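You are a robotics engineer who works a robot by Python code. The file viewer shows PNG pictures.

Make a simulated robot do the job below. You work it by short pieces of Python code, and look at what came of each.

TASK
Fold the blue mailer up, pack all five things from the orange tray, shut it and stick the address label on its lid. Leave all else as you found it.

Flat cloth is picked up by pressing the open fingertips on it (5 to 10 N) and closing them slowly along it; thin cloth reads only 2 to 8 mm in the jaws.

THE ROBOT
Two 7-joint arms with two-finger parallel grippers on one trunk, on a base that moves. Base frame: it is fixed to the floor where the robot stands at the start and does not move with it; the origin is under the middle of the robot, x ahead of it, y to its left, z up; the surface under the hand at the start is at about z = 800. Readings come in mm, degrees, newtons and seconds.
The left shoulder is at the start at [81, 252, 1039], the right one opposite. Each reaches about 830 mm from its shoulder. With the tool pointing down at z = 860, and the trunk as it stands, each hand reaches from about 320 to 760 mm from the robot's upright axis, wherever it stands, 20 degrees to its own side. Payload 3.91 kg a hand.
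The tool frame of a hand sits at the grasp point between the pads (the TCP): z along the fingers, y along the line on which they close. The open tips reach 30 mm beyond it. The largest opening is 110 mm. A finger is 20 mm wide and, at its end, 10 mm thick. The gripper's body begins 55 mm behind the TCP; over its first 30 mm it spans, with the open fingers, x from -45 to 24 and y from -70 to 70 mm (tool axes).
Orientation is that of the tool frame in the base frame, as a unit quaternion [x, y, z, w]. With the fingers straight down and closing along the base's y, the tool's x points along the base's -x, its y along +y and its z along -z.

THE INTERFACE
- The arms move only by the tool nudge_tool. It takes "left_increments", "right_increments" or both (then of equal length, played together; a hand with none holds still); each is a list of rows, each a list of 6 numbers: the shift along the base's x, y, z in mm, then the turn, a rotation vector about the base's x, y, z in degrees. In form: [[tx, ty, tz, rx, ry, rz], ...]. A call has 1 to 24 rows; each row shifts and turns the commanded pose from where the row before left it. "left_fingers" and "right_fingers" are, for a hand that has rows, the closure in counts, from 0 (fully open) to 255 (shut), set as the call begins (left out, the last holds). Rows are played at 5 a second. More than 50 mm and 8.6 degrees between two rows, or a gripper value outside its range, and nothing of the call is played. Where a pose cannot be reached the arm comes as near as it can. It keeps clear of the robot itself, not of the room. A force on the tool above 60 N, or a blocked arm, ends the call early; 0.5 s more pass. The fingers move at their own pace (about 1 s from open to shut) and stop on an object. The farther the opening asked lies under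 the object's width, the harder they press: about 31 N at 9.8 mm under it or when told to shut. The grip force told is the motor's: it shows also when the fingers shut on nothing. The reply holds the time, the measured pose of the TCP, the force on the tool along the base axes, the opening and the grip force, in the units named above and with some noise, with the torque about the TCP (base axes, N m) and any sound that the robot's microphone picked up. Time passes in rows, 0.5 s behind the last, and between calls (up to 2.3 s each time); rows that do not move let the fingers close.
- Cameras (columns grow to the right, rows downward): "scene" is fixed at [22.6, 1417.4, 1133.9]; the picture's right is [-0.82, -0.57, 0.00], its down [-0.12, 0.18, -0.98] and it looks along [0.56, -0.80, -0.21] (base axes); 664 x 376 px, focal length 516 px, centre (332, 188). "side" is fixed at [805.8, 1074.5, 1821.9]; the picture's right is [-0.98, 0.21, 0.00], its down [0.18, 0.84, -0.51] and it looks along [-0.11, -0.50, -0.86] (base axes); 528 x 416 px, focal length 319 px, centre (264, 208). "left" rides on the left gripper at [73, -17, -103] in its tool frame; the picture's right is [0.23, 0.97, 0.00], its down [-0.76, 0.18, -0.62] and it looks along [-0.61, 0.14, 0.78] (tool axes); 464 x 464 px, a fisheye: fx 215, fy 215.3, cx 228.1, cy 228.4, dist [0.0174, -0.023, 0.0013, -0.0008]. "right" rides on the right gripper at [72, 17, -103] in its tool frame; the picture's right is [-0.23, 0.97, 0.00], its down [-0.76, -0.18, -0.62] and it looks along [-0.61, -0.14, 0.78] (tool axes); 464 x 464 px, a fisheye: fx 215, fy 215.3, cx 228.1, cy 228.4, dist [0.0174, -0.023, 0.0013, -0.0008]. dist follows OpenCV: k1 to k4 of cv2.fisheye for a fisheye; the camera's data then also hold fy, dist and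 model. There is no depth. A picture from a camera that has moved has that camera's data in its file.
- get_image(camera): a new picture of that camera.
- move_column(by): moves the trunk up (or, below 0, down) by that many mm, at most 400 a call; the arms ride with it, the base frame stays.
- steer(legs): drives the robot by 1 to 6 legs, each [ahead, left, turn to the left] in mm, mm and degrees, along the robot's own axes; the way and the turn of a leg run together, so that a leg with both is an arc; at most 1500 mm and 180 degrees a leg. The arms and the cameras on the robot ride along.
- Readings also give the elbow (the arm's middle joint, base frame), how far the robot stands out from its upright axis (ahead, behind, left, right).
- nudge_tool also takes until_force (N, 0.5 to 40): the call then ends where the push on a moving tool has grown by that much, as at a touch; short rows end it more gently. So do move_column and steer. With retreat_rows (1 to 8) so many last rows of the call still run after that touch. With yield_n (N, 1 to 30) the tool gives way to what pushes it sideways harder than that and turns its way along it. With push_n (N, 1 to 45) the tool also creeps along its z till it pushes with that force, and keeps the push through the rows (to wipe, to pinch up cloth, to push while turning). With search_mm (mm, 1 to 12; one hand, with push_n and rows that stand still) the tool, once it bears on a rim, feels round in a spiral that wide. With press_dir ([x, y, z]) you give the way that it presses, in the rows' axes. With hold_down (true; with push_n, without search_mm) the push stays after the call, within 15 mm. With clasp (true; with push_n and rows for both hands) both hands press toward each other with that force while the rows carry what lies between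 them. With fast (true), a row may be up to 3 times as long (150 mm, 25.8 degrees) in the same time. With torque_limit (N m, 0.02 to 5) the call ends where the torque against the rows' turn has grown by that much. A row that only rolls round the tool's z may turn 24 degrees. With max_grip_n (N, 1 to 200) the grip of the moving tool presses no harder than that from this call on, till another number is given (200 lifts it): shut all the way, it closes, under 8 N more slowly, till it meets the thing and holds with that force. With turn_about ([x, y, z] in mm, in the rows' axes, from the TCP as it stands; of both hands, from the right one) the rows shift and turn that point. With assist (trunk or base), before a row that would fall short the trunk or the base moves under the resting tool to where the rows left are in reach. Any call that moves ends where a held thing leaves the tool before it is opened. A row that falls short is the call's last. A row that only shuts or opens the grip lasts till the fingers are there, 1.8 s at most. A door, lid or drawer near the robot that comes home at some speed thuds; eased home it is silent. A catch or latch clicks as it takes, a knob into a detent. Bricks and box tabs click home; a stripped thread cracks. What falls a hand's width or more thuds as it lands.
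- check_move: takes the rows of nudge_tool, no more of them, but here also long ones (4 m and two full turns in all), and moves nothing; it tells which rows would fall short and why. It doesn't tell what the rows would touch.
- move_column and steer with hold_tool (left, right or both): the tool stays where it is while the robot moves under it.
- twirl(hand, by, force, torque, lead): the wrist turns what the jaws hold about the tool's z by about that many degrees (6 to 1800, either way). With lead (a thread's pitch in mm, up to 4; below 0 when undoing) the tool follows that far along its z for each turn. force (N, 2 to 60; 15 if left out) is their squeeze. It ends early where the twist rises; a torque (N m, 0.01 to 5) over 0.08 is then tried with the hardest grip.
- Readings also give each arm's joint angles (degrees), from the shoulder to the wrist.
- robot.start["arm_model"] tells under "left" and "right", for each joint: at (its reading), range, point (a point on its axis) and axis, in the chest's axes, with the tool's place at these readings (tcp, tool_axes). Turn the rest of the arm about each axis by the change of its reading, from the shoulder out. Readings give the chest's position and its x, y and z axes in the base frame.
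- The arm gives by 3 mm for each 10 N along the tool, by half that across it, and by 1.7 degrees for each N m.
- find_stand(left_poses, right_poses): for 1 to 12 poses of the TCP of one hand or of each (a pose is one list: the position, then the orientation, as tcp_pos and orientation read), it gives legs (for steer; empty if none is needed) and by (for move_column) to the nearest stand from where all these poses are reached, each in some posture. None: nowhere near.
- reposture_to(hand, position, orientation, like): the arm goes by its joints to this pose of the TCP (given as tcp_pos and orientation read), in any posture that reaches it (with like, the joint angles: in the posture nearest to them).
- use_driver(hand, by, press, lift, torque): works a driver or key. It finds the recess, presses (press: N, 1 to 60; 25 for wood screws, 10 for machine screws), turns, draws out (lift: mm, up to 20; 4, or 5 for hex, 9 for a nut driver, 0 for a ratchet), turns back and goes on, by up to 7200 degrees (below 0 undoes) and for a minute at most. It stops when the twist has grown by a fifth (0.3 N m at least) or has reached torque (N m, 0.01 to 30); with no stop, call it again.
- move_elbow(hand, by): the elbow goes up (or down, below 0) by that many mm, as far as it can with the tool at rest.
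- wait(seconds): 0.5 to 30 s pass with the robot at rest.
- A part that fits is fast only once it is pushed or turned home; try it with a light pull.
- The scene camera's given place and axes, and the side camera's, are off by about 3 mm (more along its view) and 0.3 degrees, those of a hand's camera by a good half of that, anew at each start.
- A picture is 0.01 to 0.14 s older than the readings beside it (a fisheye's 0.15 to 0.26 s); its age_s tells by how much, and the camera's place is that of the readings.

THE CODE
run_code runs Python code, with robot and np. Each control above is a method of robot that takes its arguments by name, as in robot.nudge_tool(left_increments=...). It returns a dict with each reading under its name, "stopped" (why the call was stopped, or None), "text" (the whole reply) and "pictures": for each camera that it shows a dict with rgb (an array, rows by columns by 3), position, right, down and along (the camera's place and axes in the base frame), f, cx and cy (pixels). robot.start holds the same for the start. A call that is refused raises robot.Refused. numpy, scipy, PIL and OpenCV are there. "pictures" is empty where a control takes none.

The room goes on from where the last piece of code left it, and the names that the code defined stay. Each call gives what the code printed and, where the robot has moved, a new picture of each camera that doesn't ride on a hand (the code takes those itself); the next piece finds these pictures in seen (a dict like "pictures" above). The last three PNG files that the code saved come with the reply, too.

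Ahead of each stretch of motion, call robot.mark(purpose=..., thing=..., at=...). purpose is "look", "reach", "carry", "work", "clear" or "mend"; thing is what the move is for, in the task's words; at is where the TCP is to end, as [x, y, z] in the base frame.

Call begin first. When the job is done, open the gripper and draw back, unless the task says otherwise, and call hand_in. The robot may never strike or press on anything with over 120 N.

Request:
begin()

```text
The code runs in /workdir/runs/start0.
clock: 0.0
left_tcp_pos: [427.6, 445.0, 1114.6]
left_orientation: [-0.001, 1.0, 0.0, 0.0]
left_contact_force: [0.2, 0.8, -0.1]
left_moment: [0.02, -0.03, 0.0]
left_width: 109.9
left_grasp_force: 0.1
left_joint angles: [20.4, 120.0, 35.4, 94.9, 121.9, -105.0, 22.1]
left_elbow: [148.6, 530.3, 1211.3]
right_tcp_pos: [479.4, -29.6, 1116.3]
right_orientation: [0.0, 1.0, 0.0, 0.001]
right_contact_force: [0.2, 0.3, -0.2]
right_moment: [-0.01, 0.03, -0.01]
right_width: 109.7
right_grasp_force: 0.1
right_joint angles: [144.6, 11.2, -71.0, 80.0, -72.0, 115.2, -103.6]
right_elbow: [387.3, -287.1, 1167.8]
trunk travel left (down, up): [-300.0, 214.0]
robot x, y, heading: [-1.5, 2.0, 0.0]
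stands out: [524.0, 316.0, 607.0, 362.0]
chest position: [64.3, 0.3, 1049.4]
chest axes: [[0.8328, 0.0, -0.5536], [0.0, 1.0, 0.0], [0.5536, 0.0, 0.8328]]
at 0 s; pictures: scene, side
```

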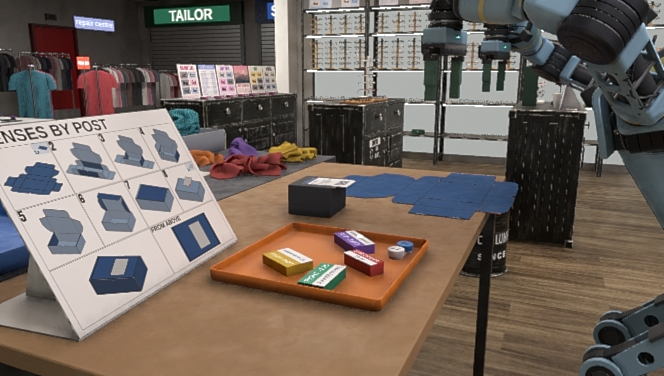

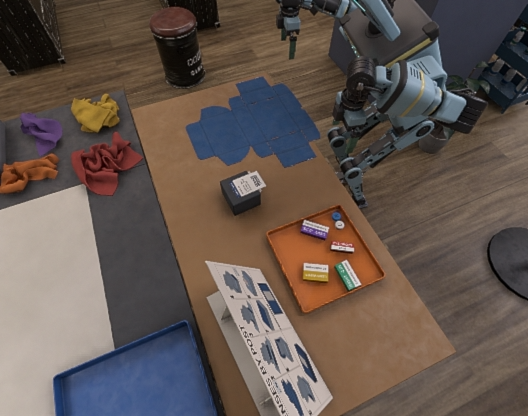

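```python
from PIL import Image
import pickle, json
print({k:(v if k not in('pictures','text') else None) for k,v in robot.start.items()})
P={}
for c in ['scene','side','left','right']:
    r=robot.get_image(camera=c)
    P[c]=r['pictures'][c]
    print(c,{k:v for k,v in P[c].items() if k!='rgb'})
def save(a,name,s=1,box=None):
    im=Image.fromarray(np.asarray(a).astype('uint8'))
    if box: im=im.crop(box)
    im=im.resize((int(im.width*s),int(im.height*s)),Image.LANCZOS); im.save(name)
save(P['left']['rgb'],'l.png',2);save(P['right']['rgb'],'r.png',2);save(P['scene']['rgb'],'s.png',4,(0,90,260,350))
```

```text
{'stopped': None, 'text': None, 'clock': 0.0, 'left_tcp_pos': [427.6, 445.0, 1114.6], 'left_orientation': [-0.001, 1.0, 0.0, 0.0], 'left_contact_force': [0.2, 0.8, -0.1], 'left_moment': [0.02, -0.03, 0.0], 'left_width': 109.9, 'left_grasp_force': 0.1, 'left_joint angles': [20.4, 120.0, 35.4, 94.9, 121.9, -105.0, 22.1], 'left_elbow': [148.6, 530.3, 1211.3], 'right_tcp_pos': [479.4, -29.6, 1116.3], 'right_orientation': [0.0, 1.0, 0.0, 0.001], 'right_contact_force': [0.2, 0.3, -0.2], 'right_moment': [-0.01, 0.03, -0.01], 'right_width': 109.7, 'right_grasp_force': 0.1, 'right_joint angles': [144.6, 11.2, -71.0, 80.0, -72.0, 115.2, -103.6], 'right_elbow': [387.3, -287.1, 1167.8], 'trunk travel left (down, up)': [-300.0, 214.0], 'robot x, y, heading': [-1.5, 2.0, 0.0], 'stands out': [524.0, 316.0, 607.0, 362.0], 'chest position': [64.3, 0.3, 1049.4], 'chest axes': [[0.8328, 0.0, -0.5536], [0.0, 1.0, 0.0], [0.5536, 0.0, 0.8328]], 'pictures': None, 'arm_model': {'left': {'at': [20.37, 120.01, 35.38, 94.86, 121.89, -104.99, 22.07], 'range': [[-66.0, 170.0], [-23.0, 147.0], [-147.0, 147.0], [2.0, 144.0], [-164.0, 164.0], [-115.0, 115.0], [-172.0, 172.0]], 'point': [[20.0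, 182.0, 0.0], [20.0, 252.0, 0.0], [2.6, 338.5, 46.8], [-20.3, 531.5, 178.6], [35.3, 521.1, 264.5], [161.1, 445.5, 413.1], [191.6, 445.5, 367.3]], 'axis': [[0.0, -1.0, 0.0], [0.9374, 0.0, 0.3482], [0.1741, -0.8659, -0.4689], [0.7886, 0.4078, -0.4603], [-0.6024, 0.362, -0.7114], [-0.3118, -0.9272, -0.2077], [-0.5539, -0.0003, 0.8326]], 'slides': [False, False, False, False, False, False, False], 'tcp': [266.3, 445.5, 254.9], 'tool_axes': [[-0.8326, -0.0012, -0.5539], [-0.0011, 1.0, -0.0004], [0.5539, 0.0003, -0.8326]]}, 'right': {'at': [144.57, 11.16, -70.96, 80.0, -71.98, 115.16, -103.62], 'range': [[-66.0, 170.0], [-23.0, 147.0], [-147.0, 147.0], [2.0, 144.0], [-164.0, 164.0], [-115.0, 115.0], [-172.0, 172.0]], 'point': [[20.0, -182.0, 0.0], [20.0, -252.0, 0.0], [76.8, -271.3, 79.8], [204.5, -288.6, 276.2], [216.4, -212.7, 344.4], [204.1, -28.9, 443.0], [234.6, -28.9, 397.2]], 'axis': [[0.0, -1.0, 0.0], [0.8148, 0.0, -0.5797], [0.5687, -0.1936, 0.7994], [-0.8069, -0.32, 0.4965], [-0.0586, 0.8797, 0.4718], [-0.8086, 0.2354, -0.5392], [0.5548, -0.0002, -0.832]], 'slides': [False, False, False, False, False, False, False], 'tcp': [309.5, -28.9, 284.9], 'tool_axes': [[-0.832, -0.0001, -0.5548], [0.0, 1.0, -0.0002], [0.5548, -0.0002, -0.832]]}}}
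scene {'position': array([  22.6, 1417.4, 1133.9]), 'right': array([-0.8207, -0.5713,  0.    ]), 'down': array([-0.1221,  0.1754, -0.9769]), 'along': array([ 0.5581, -0.8018, -0.2137]), 'f': 516.5, 'cx': 332.0, 'cy': 188.0, 'age_s': 0.033}
side {'position': array([ 805.8, 1074.5, 1821.9]), 'right': array([-0.9771,  0.2126,  0.    ]), 'down': array([ 0.1825,  0.839 , -0.5126]), 'along': array([-0.109 , -0.5009, -0.8586]), 'f': 318.9, 'cx': 264.0, 'cy': 208.0, 'age_s': 0.052}
left {'position': array([ 355. ,  426.6, 1217.7]), 'right': array([-0.2273,  0.9739, -0.0014]), 'down': array([0.7612, 0.1785, 0.6235]), 'along': array([ 0.6074,  0.1406, -0.7818]), 'f': 215.0, 'cx': 228.1, 'cy': 228.4, 'fy': 215.3, 'dist': array([ 0.0174, -0.023 ,  0.0013, -0.0008]), 'model': 'fisheye', 'age_s': 0.215}
right {'position': array([ 406.4,  -12.8, 1218.9]), 'right': array([0.2252, 0.9743, 0.0012]), 'down': array([ 0.7606, -0.1766,  0.6247]), 'along': array([ 0.6089, -0.1398, -0.7808]), 'f': 215.0, 'cx': 228.1, 'cy': 228.4, 'fy': 215.3, 'dist': array([ 0.0174, -0.023 ,  0.0013, -0.0008]), 'model': 'fisheye', 'age_s': 0.176}
at 0 s; pictures: l.png, r.png, s.png
```

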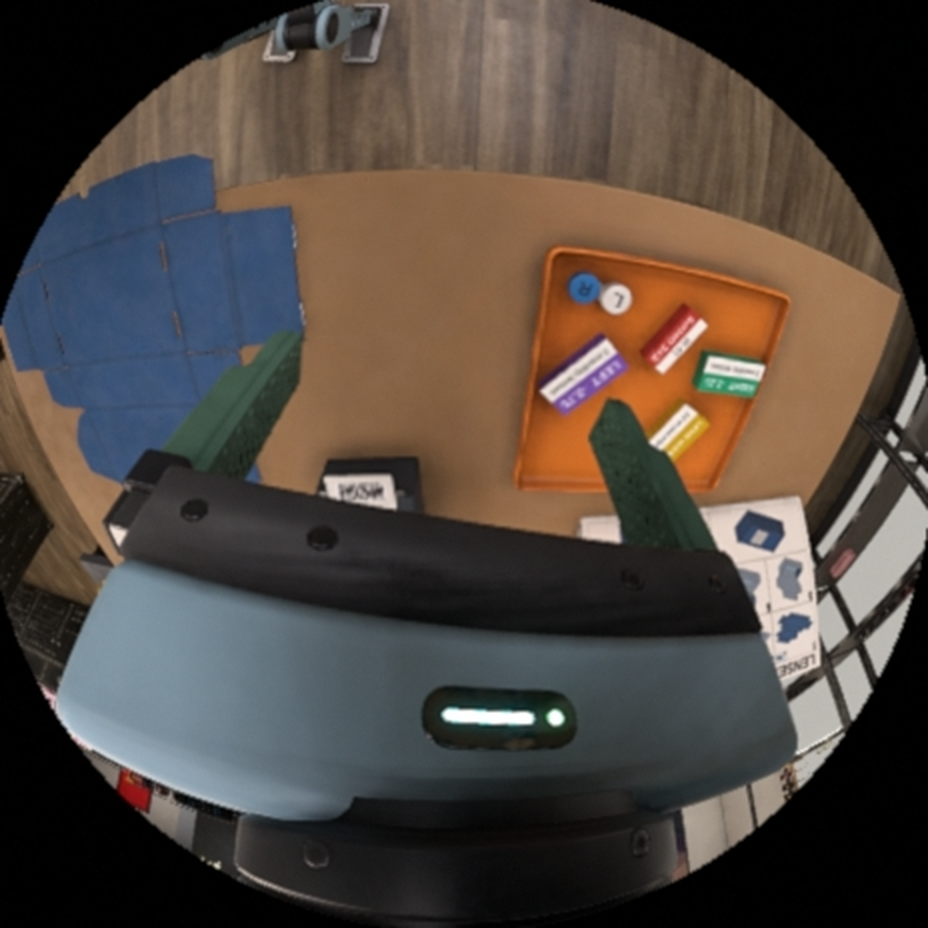

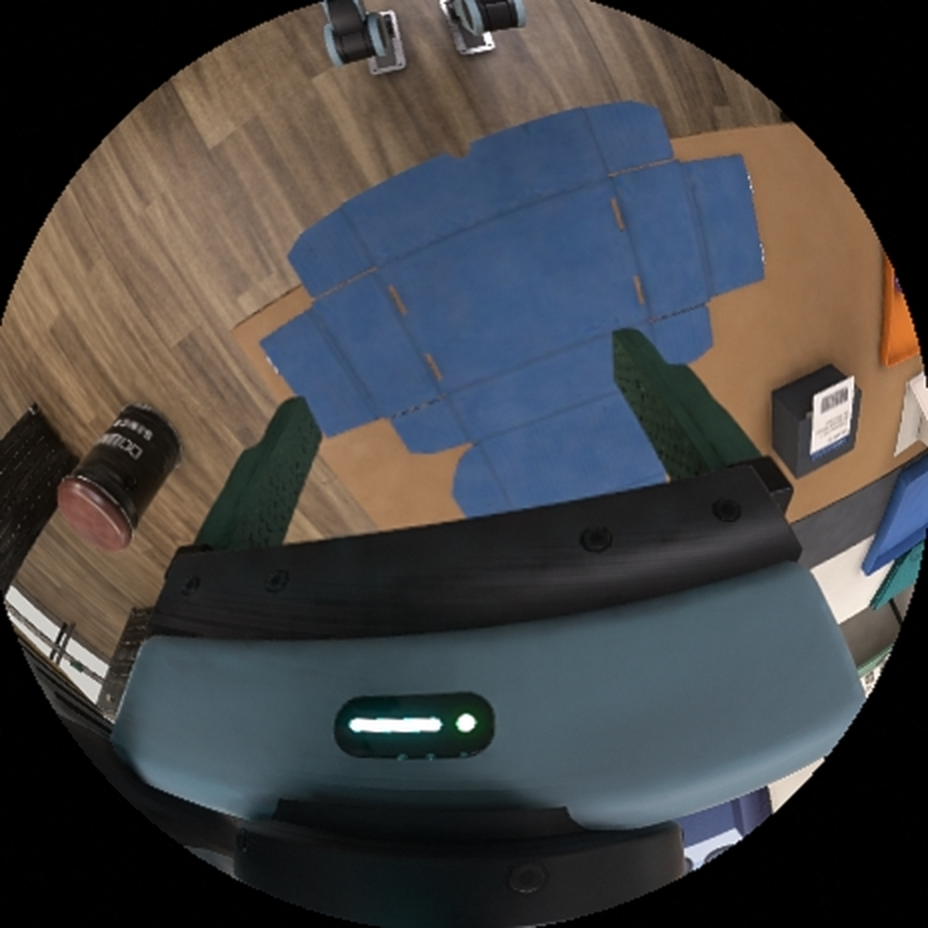

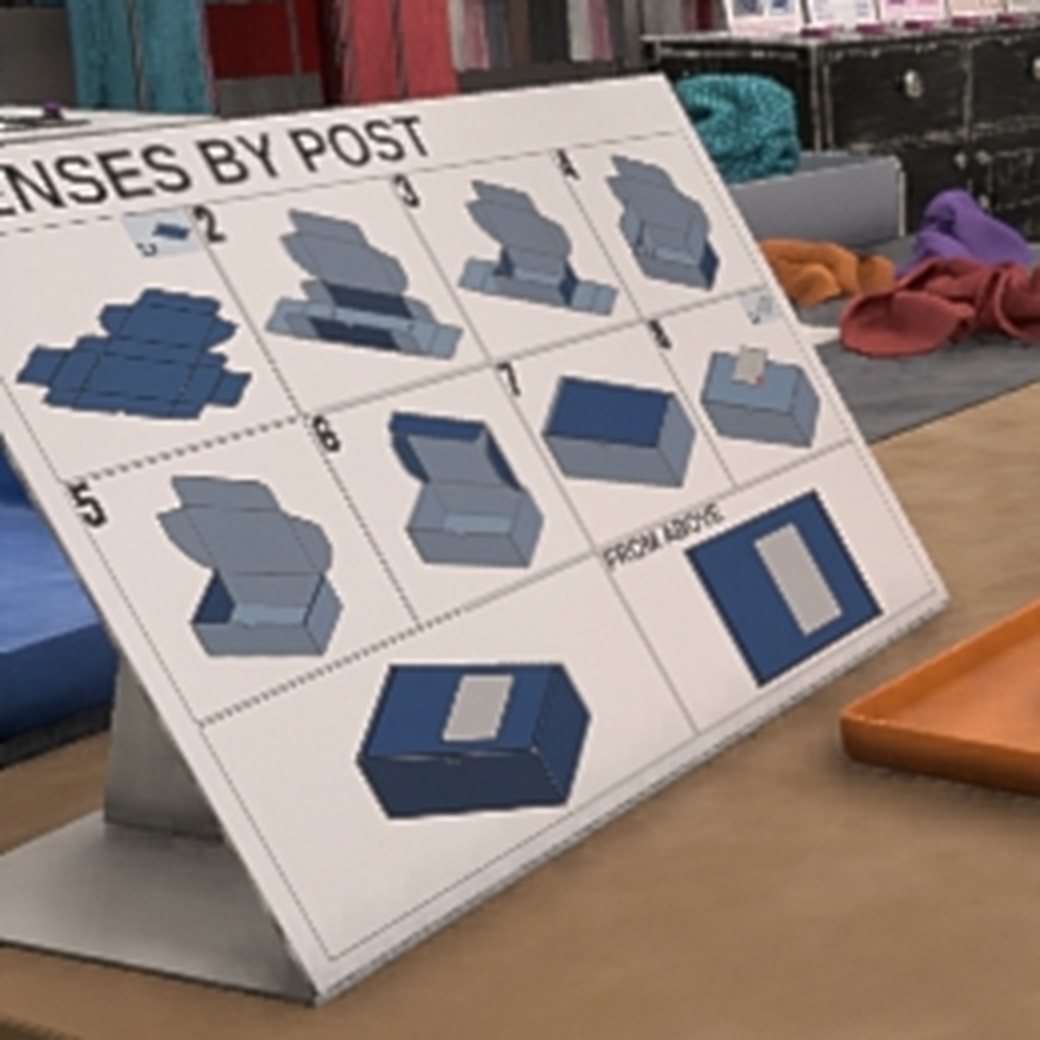

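```python
import cv2
from scipy.spatial.transform import Rotation as Rot
from PIL import ImageDraw
def proj(p,X):
    X=np.asarray(X,float); d=X-p['position']
    x=d@p['right'];y=d@p['down'];z=d@p['along']
    if p.get('model')=='fisheye':
        r=np.hypot(x,y);th=np.arctan2(r,z);k=p['dist']
        td=th*(1+k[0]*th**2+k[1]*th**4+k[2]*th**6+k[3]*th**8)
        s=td/np.maximum(r,1e-9)
        return np.stack([p['cx']+p['f']*x*s,p['cy']+p['fy']*y*s],-1)
    return np.stack([p['cx']+p['f']*x/z,p['cy']+p['f']*y/z],-1)
def ray(p,u,v):
    if p.get('model')=='fisheye':
        a=(u-p['cx'])/p['f'];b=(v-p['cy'])/p['fy'];td=np.hypot(a,b);th=td;k=p['dist']
        for i in range(30): th=td/(1+k[0]*th**2+k[1]*th**4+k[2]*th**6+k[3]*th**8)
        d=np.array([np.sin(th)*a/td,np.sin(th)*b/td,np.cos(th)])
    else:
        d=np.array([(u-p['cx'])/p['f'],(v-p['cy'])/p['f'],1.])
    w=d[0]*p['right']+d[1]*p['down']+d[2]*p['along'];return w/np.linalg.norm(w)
def onz(p,u,v,z):
    d=ray(p,u,v);return p['position']+d*(z-p['position'][2])/d[2]
def tri(*obs):
    A=np.zeros((3,3));b=np.zeros(3)
    for p,u,v in obs:
        d=ray(p,u,v);M=np.eye(3)-np.outer(d,d);A+=M;b+=M@p['position']
    X=np.linalg.solve(A,b)
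    return X,[np.round(proj(p,X)-[u,v],1) for p,u,v in obs]
def pic(c,n=4):
    ps=[robot.get_image(camera=c)['pictures'][c] for i in range(n)]
    p=dict(ps[-1]);p['rgb']=np.mean([q['rgb'].astype(float) for q in ps],0).astype('uint8')
    for k in ['position','right','down','along']: p[k]=np.mean([q[k] for q in ps],0)
    return p
def ortho(p,z,x0,x1,y0,y1,s=2,name=None,grid=50,gain=1.):
    # picture: up=+x, right=-y
    xs=np.arange(x1,x0,-1/s);ys=np.arange(y1,y0,-1/s)
    Y,X=np.meshgrid(ys,xs);uv=proj(p,np.stack([X,Y,np.full_like(X,z)],-1)).astype('float32')
    im=cv2.remap(p['rgb'],uv[...,0],uv[...,1],cv2.INTER_CUBIC)
    im=np.clip(im*gain,0,255).astype('uint8')
    I=Image.fromarray(im);D=ImageDraw.Draw(I)
    if grid:
        for x in np.arange(np.ceil(x0/grid)*grid,x1,grid):
            D.text((2,(x1-x)*s-5),str(int(x)),fill=(255,255,0))
            for y in np.arange(np.ceil(y0/grid)*grid,y1,grid):
                u,v=(y1-y)*s,(x1-x)*s;D.line([u-3,v,u+3,v],fill=(255,255,0));D.line([u,v-3,u,v+3],fill=(255,255,0))
        for y in np.arange(np.ceil(y0/grid)*grid,y1,grid): D.text(((y1-y)*s-8,2),str(int(y)),fill=(255,255,0))
    if name:I.save(name)
    return I
P={c:pic(c,6) for c in ['scene','side','left','right']}
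P0=dict(P)
ortho(P['right'],800,250,850,-300,350,1.8,'a.png',gain=1.3)
ortho(P['side'],800,250,850,-300,350,1.8,'b.png',gain=1.3)
ortho(P['left'],800,250,850,-300,350,1.8,'c.png',gain=1.3)
```

```text
at 0 s; pictures: a.png, b.png, c.png
```

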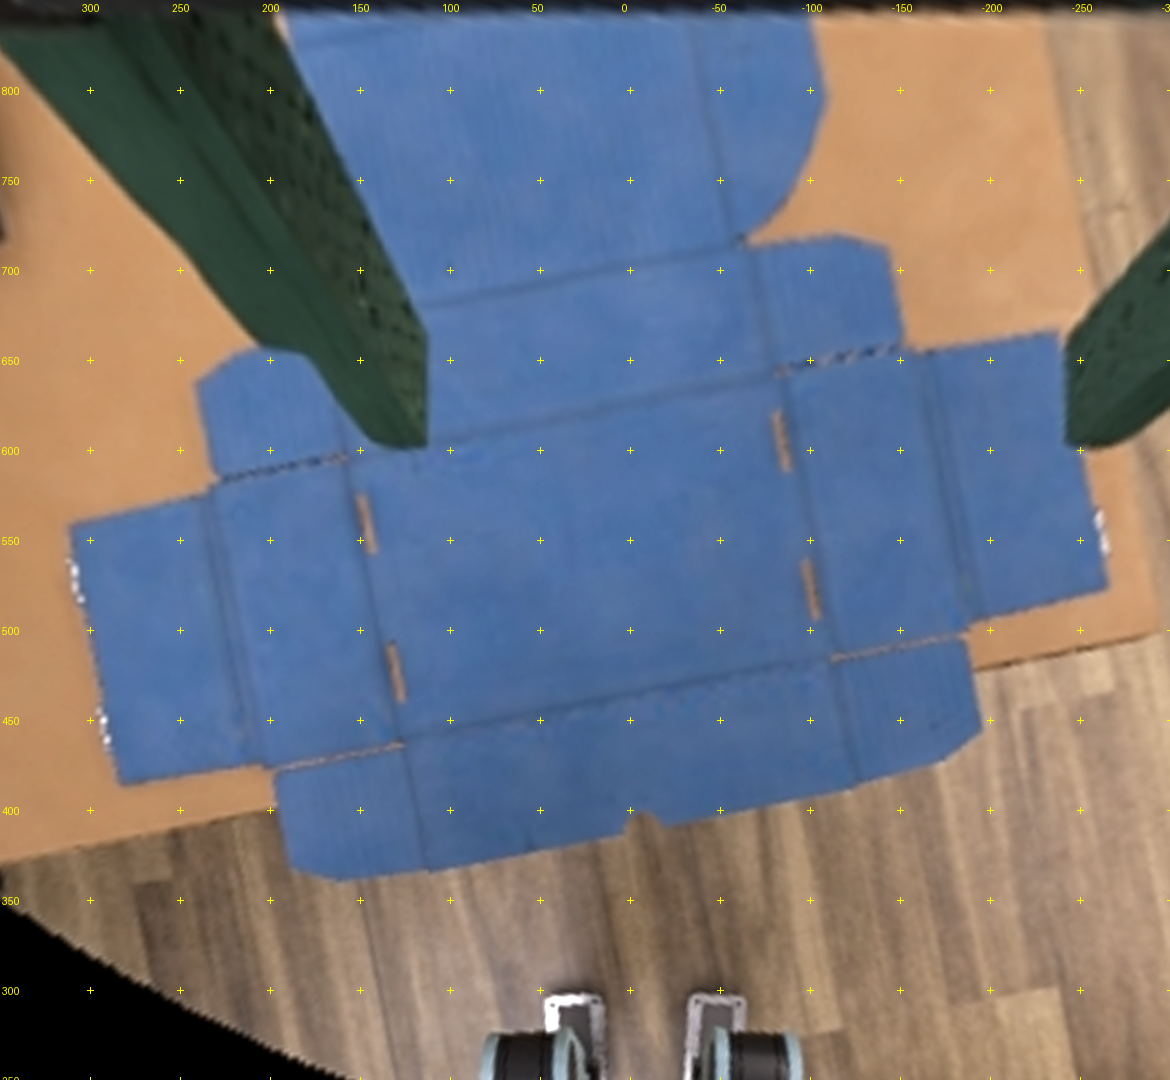

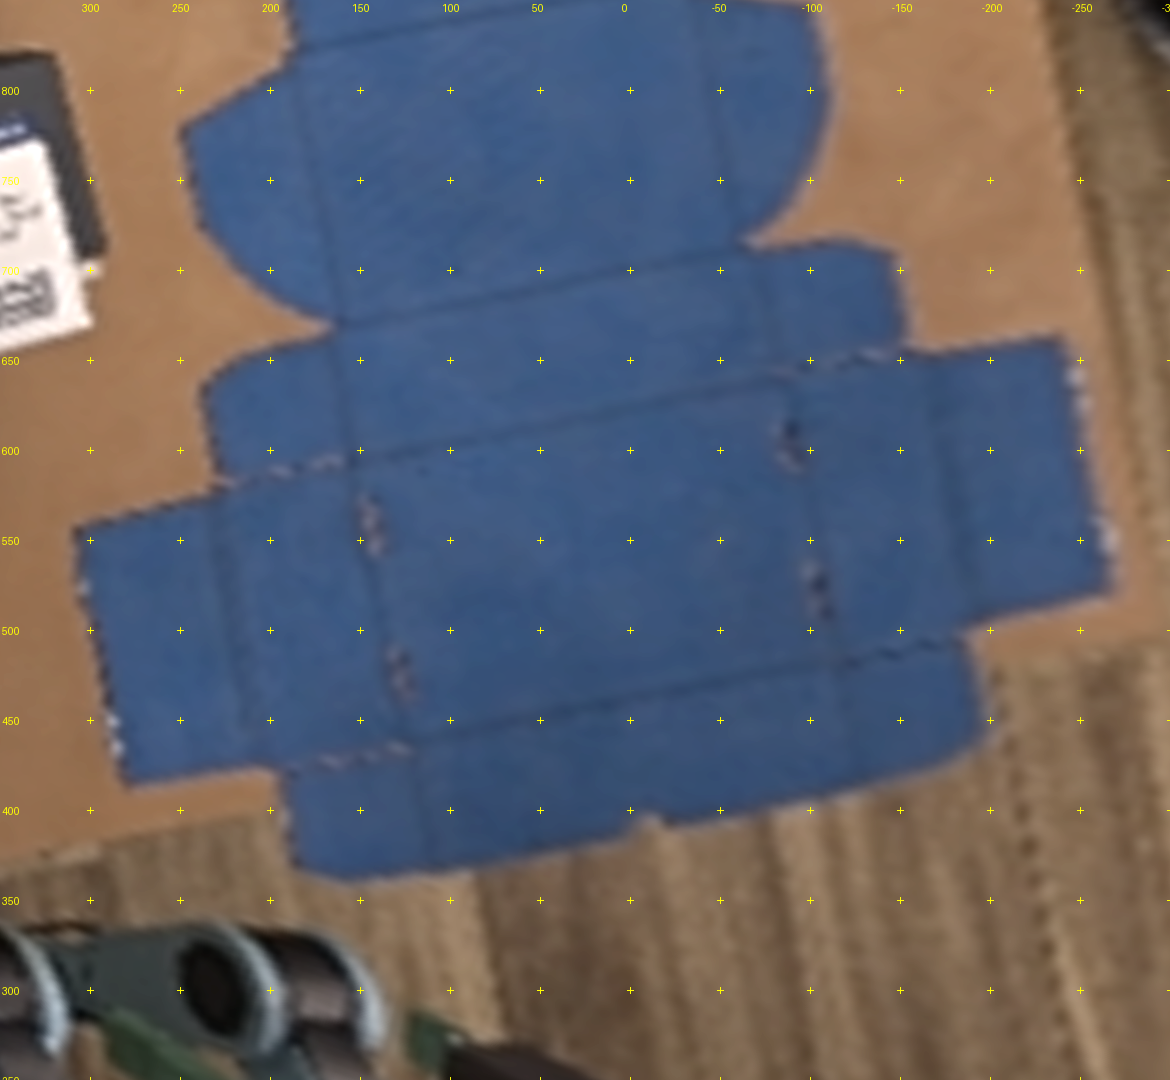

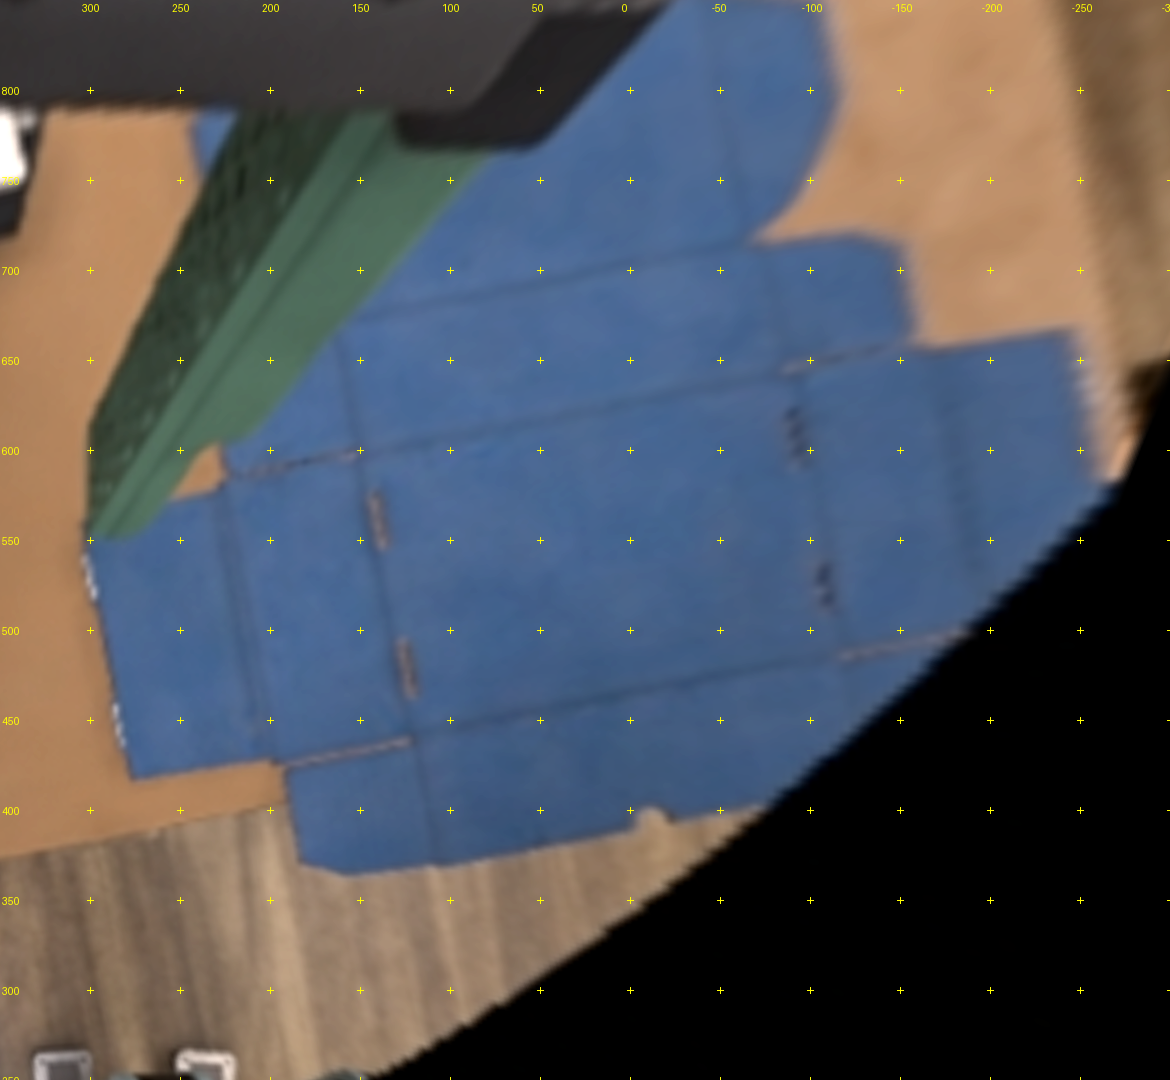

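```python
ortho(P['side'],802,150,1100,-350,1200,0.8,'a.png',grid=100,gain=1.2)
# card rectification from scene
im=P['scene']['rgb']
src=np.float32([[-45,128],[166,108.5],[237,239],[79,339]])
# estimate using 4 corners (top-left is off picture)
H=cv2.getPerspectiveTransform(np.float32([[-62,128.5],[166,108.5],[237,239],[79,339]]),np.float32([[0,0],[1400,0],[1400,1000],[0,1000]]))
Image.fromarray(cv2.warpPerspective(im,H,(1400,1000),flags=cv2.INTER_CUBIC)).save('b.png')
save(P['scene']['rgb'],'c.png',4,(270,150,540,320))
```

```text
at 0 s; pictures: a.png, b.png, c.png
```

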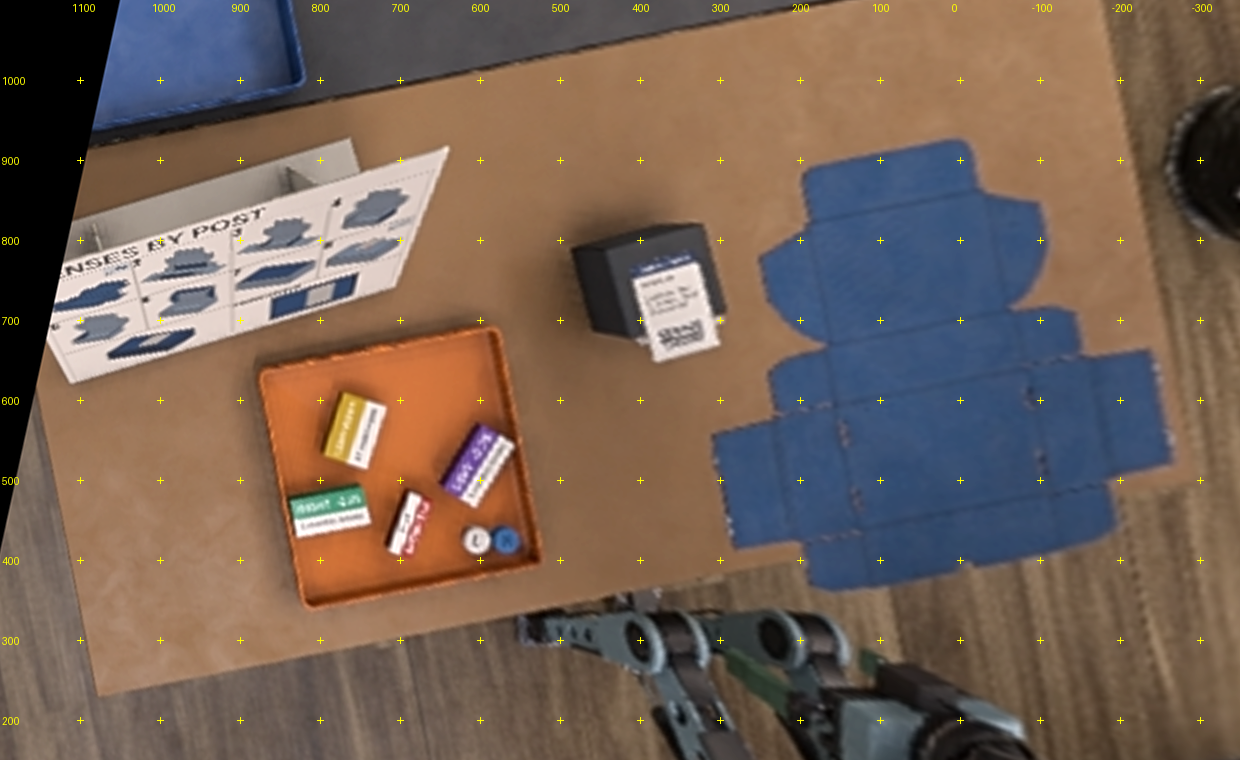

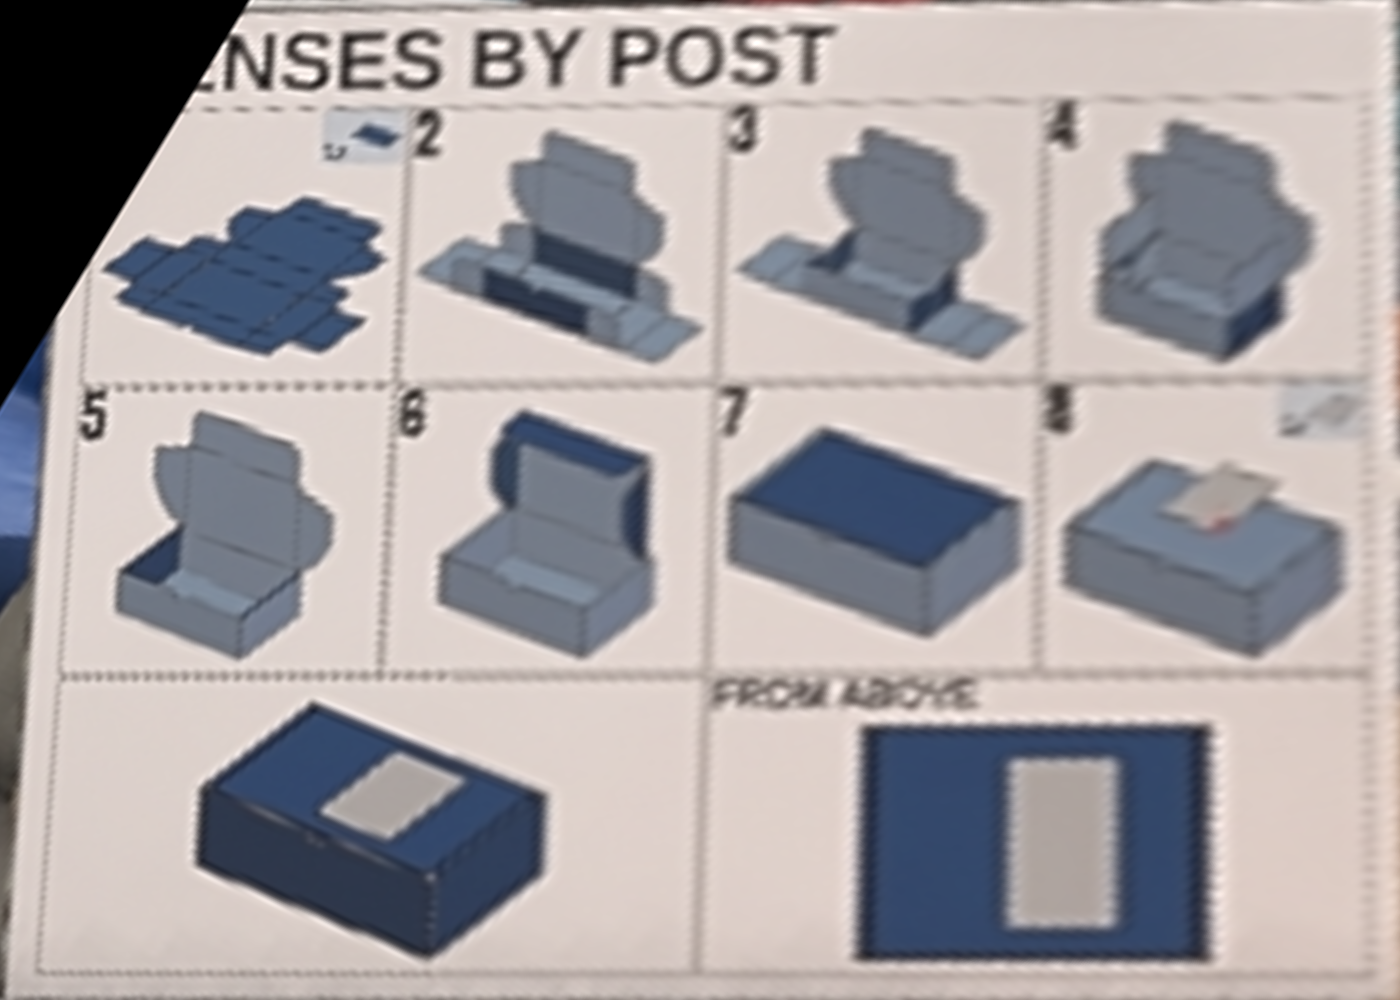

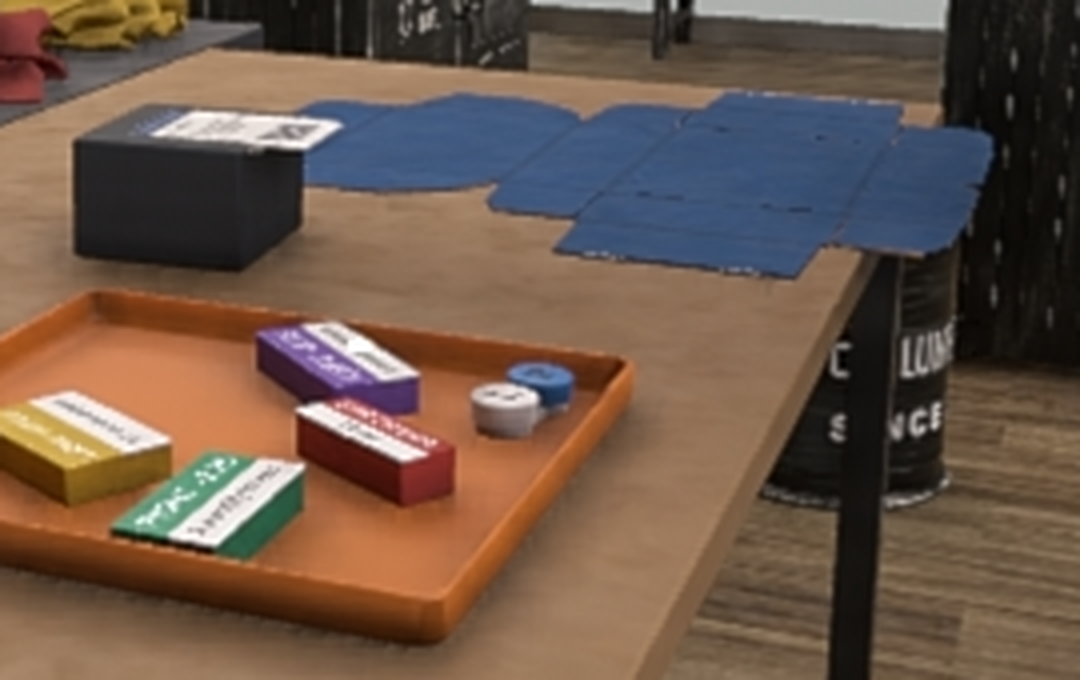

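```python
P['scene']=pic('scene',16);P['side']=pic('side',16);P['right']=pic('right',12);P['left']=pic('left',12);P0=dict(P)
def mont(items,name,h=500):
    ims=[]
    for a,box in items:
        im=Image.fromarray(a).crop(box);s=h/im.height;ims.append(im.resize((int(im.width*s),h),Image.BICUBIC))
    W=sum(i.width for i in ims);M=Image.new('RGB',(W,h));x=0
    for i in ims:M.paste(i,(x,0));x+=i.width
    M.save(name)
mont([(P['scene']['rgb'],(280,165,365,225)),(P['side']['rgb'],(210,160,275,220))],'a.png',600)
mont([(P['right']['rgb'],(375,175,445,250)),(P['left']['rgb'],(150,215,225,270))],'b.png',600)
mont([(P['scene']['rgb'],(160,158,212,210)),(P['scene']['rgb'],(0,138,70,200))],'c.png',700)
```

```text
at 0 s; pictures: a.png, b.png, c.png
```

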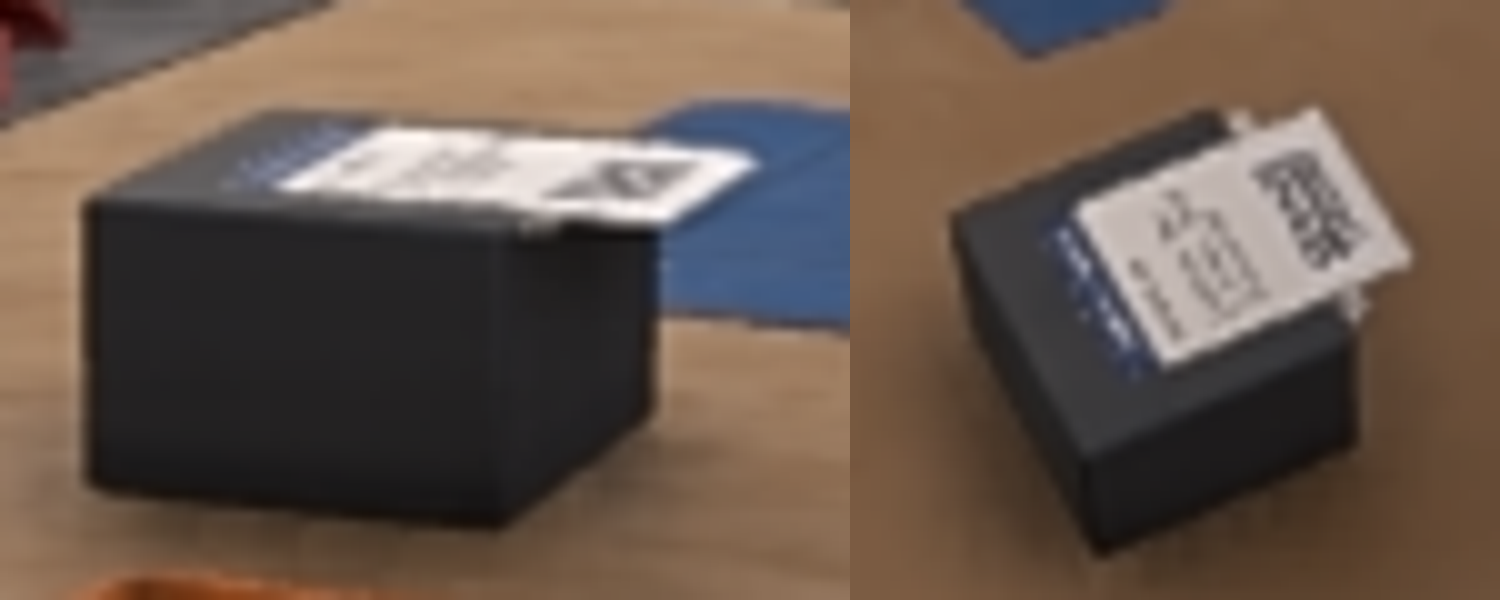

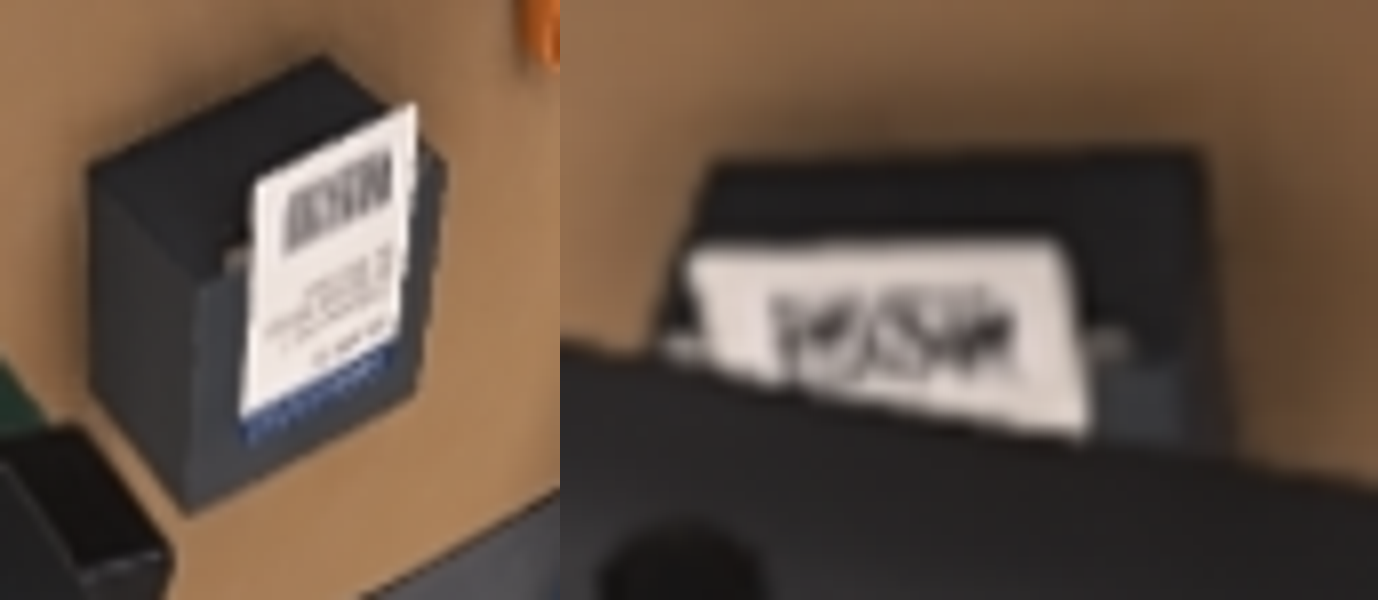

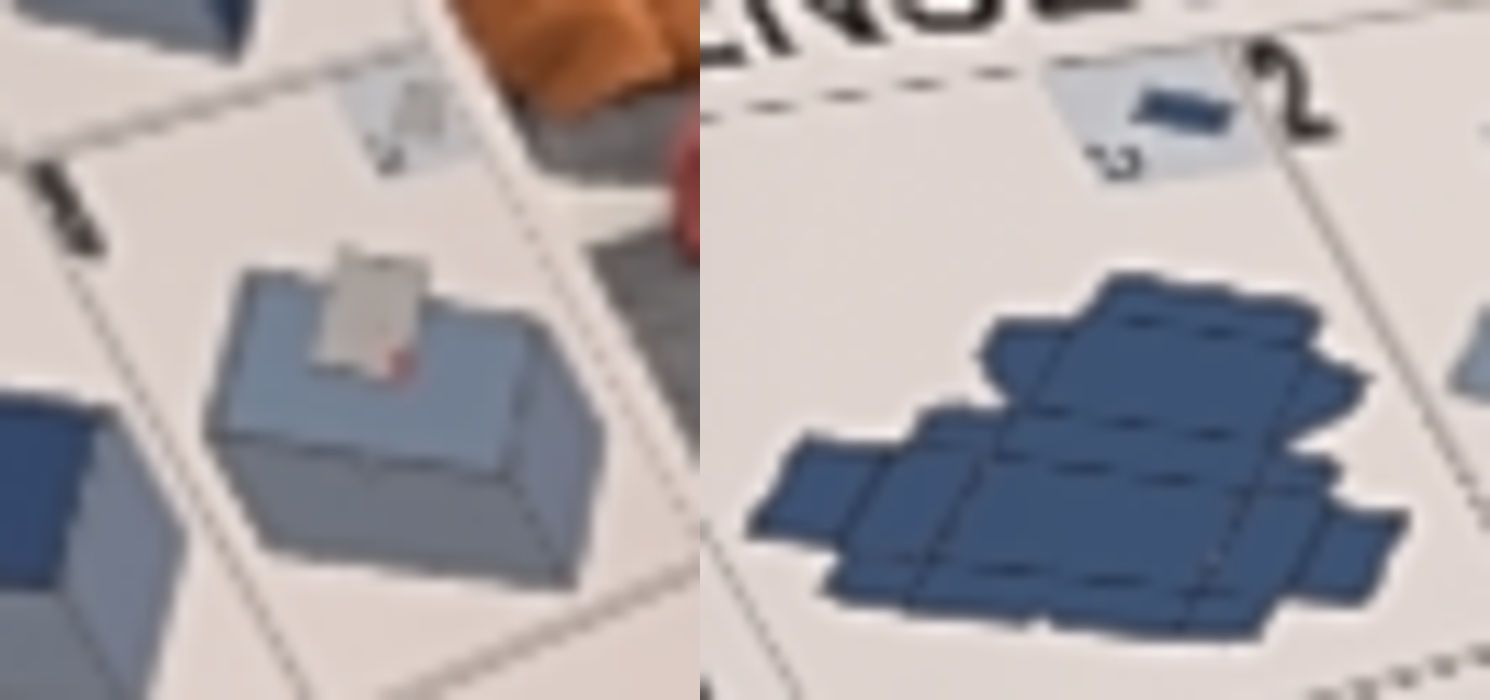

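```python
class Frame:
    # box frame: a = forward, b = left, c = up
    def __init__(s,x,y,yaw,z=0): s.o=np.array([x,y,z],float);s.yaw=yaw;s.R=Rot.from_euler('z',yaw,degrees=True).as_matrix()
    def w(s,p): return np.asarray(p,float)@s.R.T+s.o
    def d(s,p): return np.asarray(p,float)@s.R.T
    def l(s,p): return (np.asarray(p,float)-s.o)@s.R
def orthoF(p,F,c,a0,a1,b0,b1,s=2,name=None,grid=50,gain=1.):
    xs=np.arange(a1,a0,-1/s);ys=np.arange(b1,b0,-1/s)
    Y,X=np.meshgrid(ys,xs);uv=proj(p,F.w(np.stack([X,Y,np.full_like(X,c)],-1))).astype('float32')
    im=cv2.remap(p['rgb'],uv[...,0],uv[...,1],cv2.INTER_CUBIC)
    I=Image.fromarray(np.clip(im*gain,0,255).astype('uint8'));D=ImageDraw.Draw(I)
    if grid:
        for x in np.arange(np.ceil(a0/grid)*grid,a1,grid):
            D.text((2,(a1-x)*s-5),str(int(x)),fill=(255,255,0))
            for y in np.arange(np.ceil(b0/grid)*grid,b1,grid):
                u,v=(b1-y)*s,(a1-x)*s;D.line([u-3,v,u+3,v],fill=(255,255,0));D.line([u,v-3,u,v+3],fill=(255,255,0))
        for y in np.arange(np.ceil(b0/grid)*grid,b1,grid): D.text(((b1-y)*s-8,2),str(int(y)),fill=(255,255,0))
    if name:I.save(name)
    return I
B=Frame(541,24,11.3,802)
orthoF(P['right'],B,0,-180,320,-320,320,2,'a.png',gain=1.4)
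orthoF(P['side'],B,0,-180,420,-320,320,2,'b.png',gain=1.4)
mont([(P['scene']['rgb'],(400,0,560,110)),(P['side']['rgb'],(260,0,400,180))],'c.png',700)
```

```text
at 0 s; pictures: a.png, b.png, c.png
```

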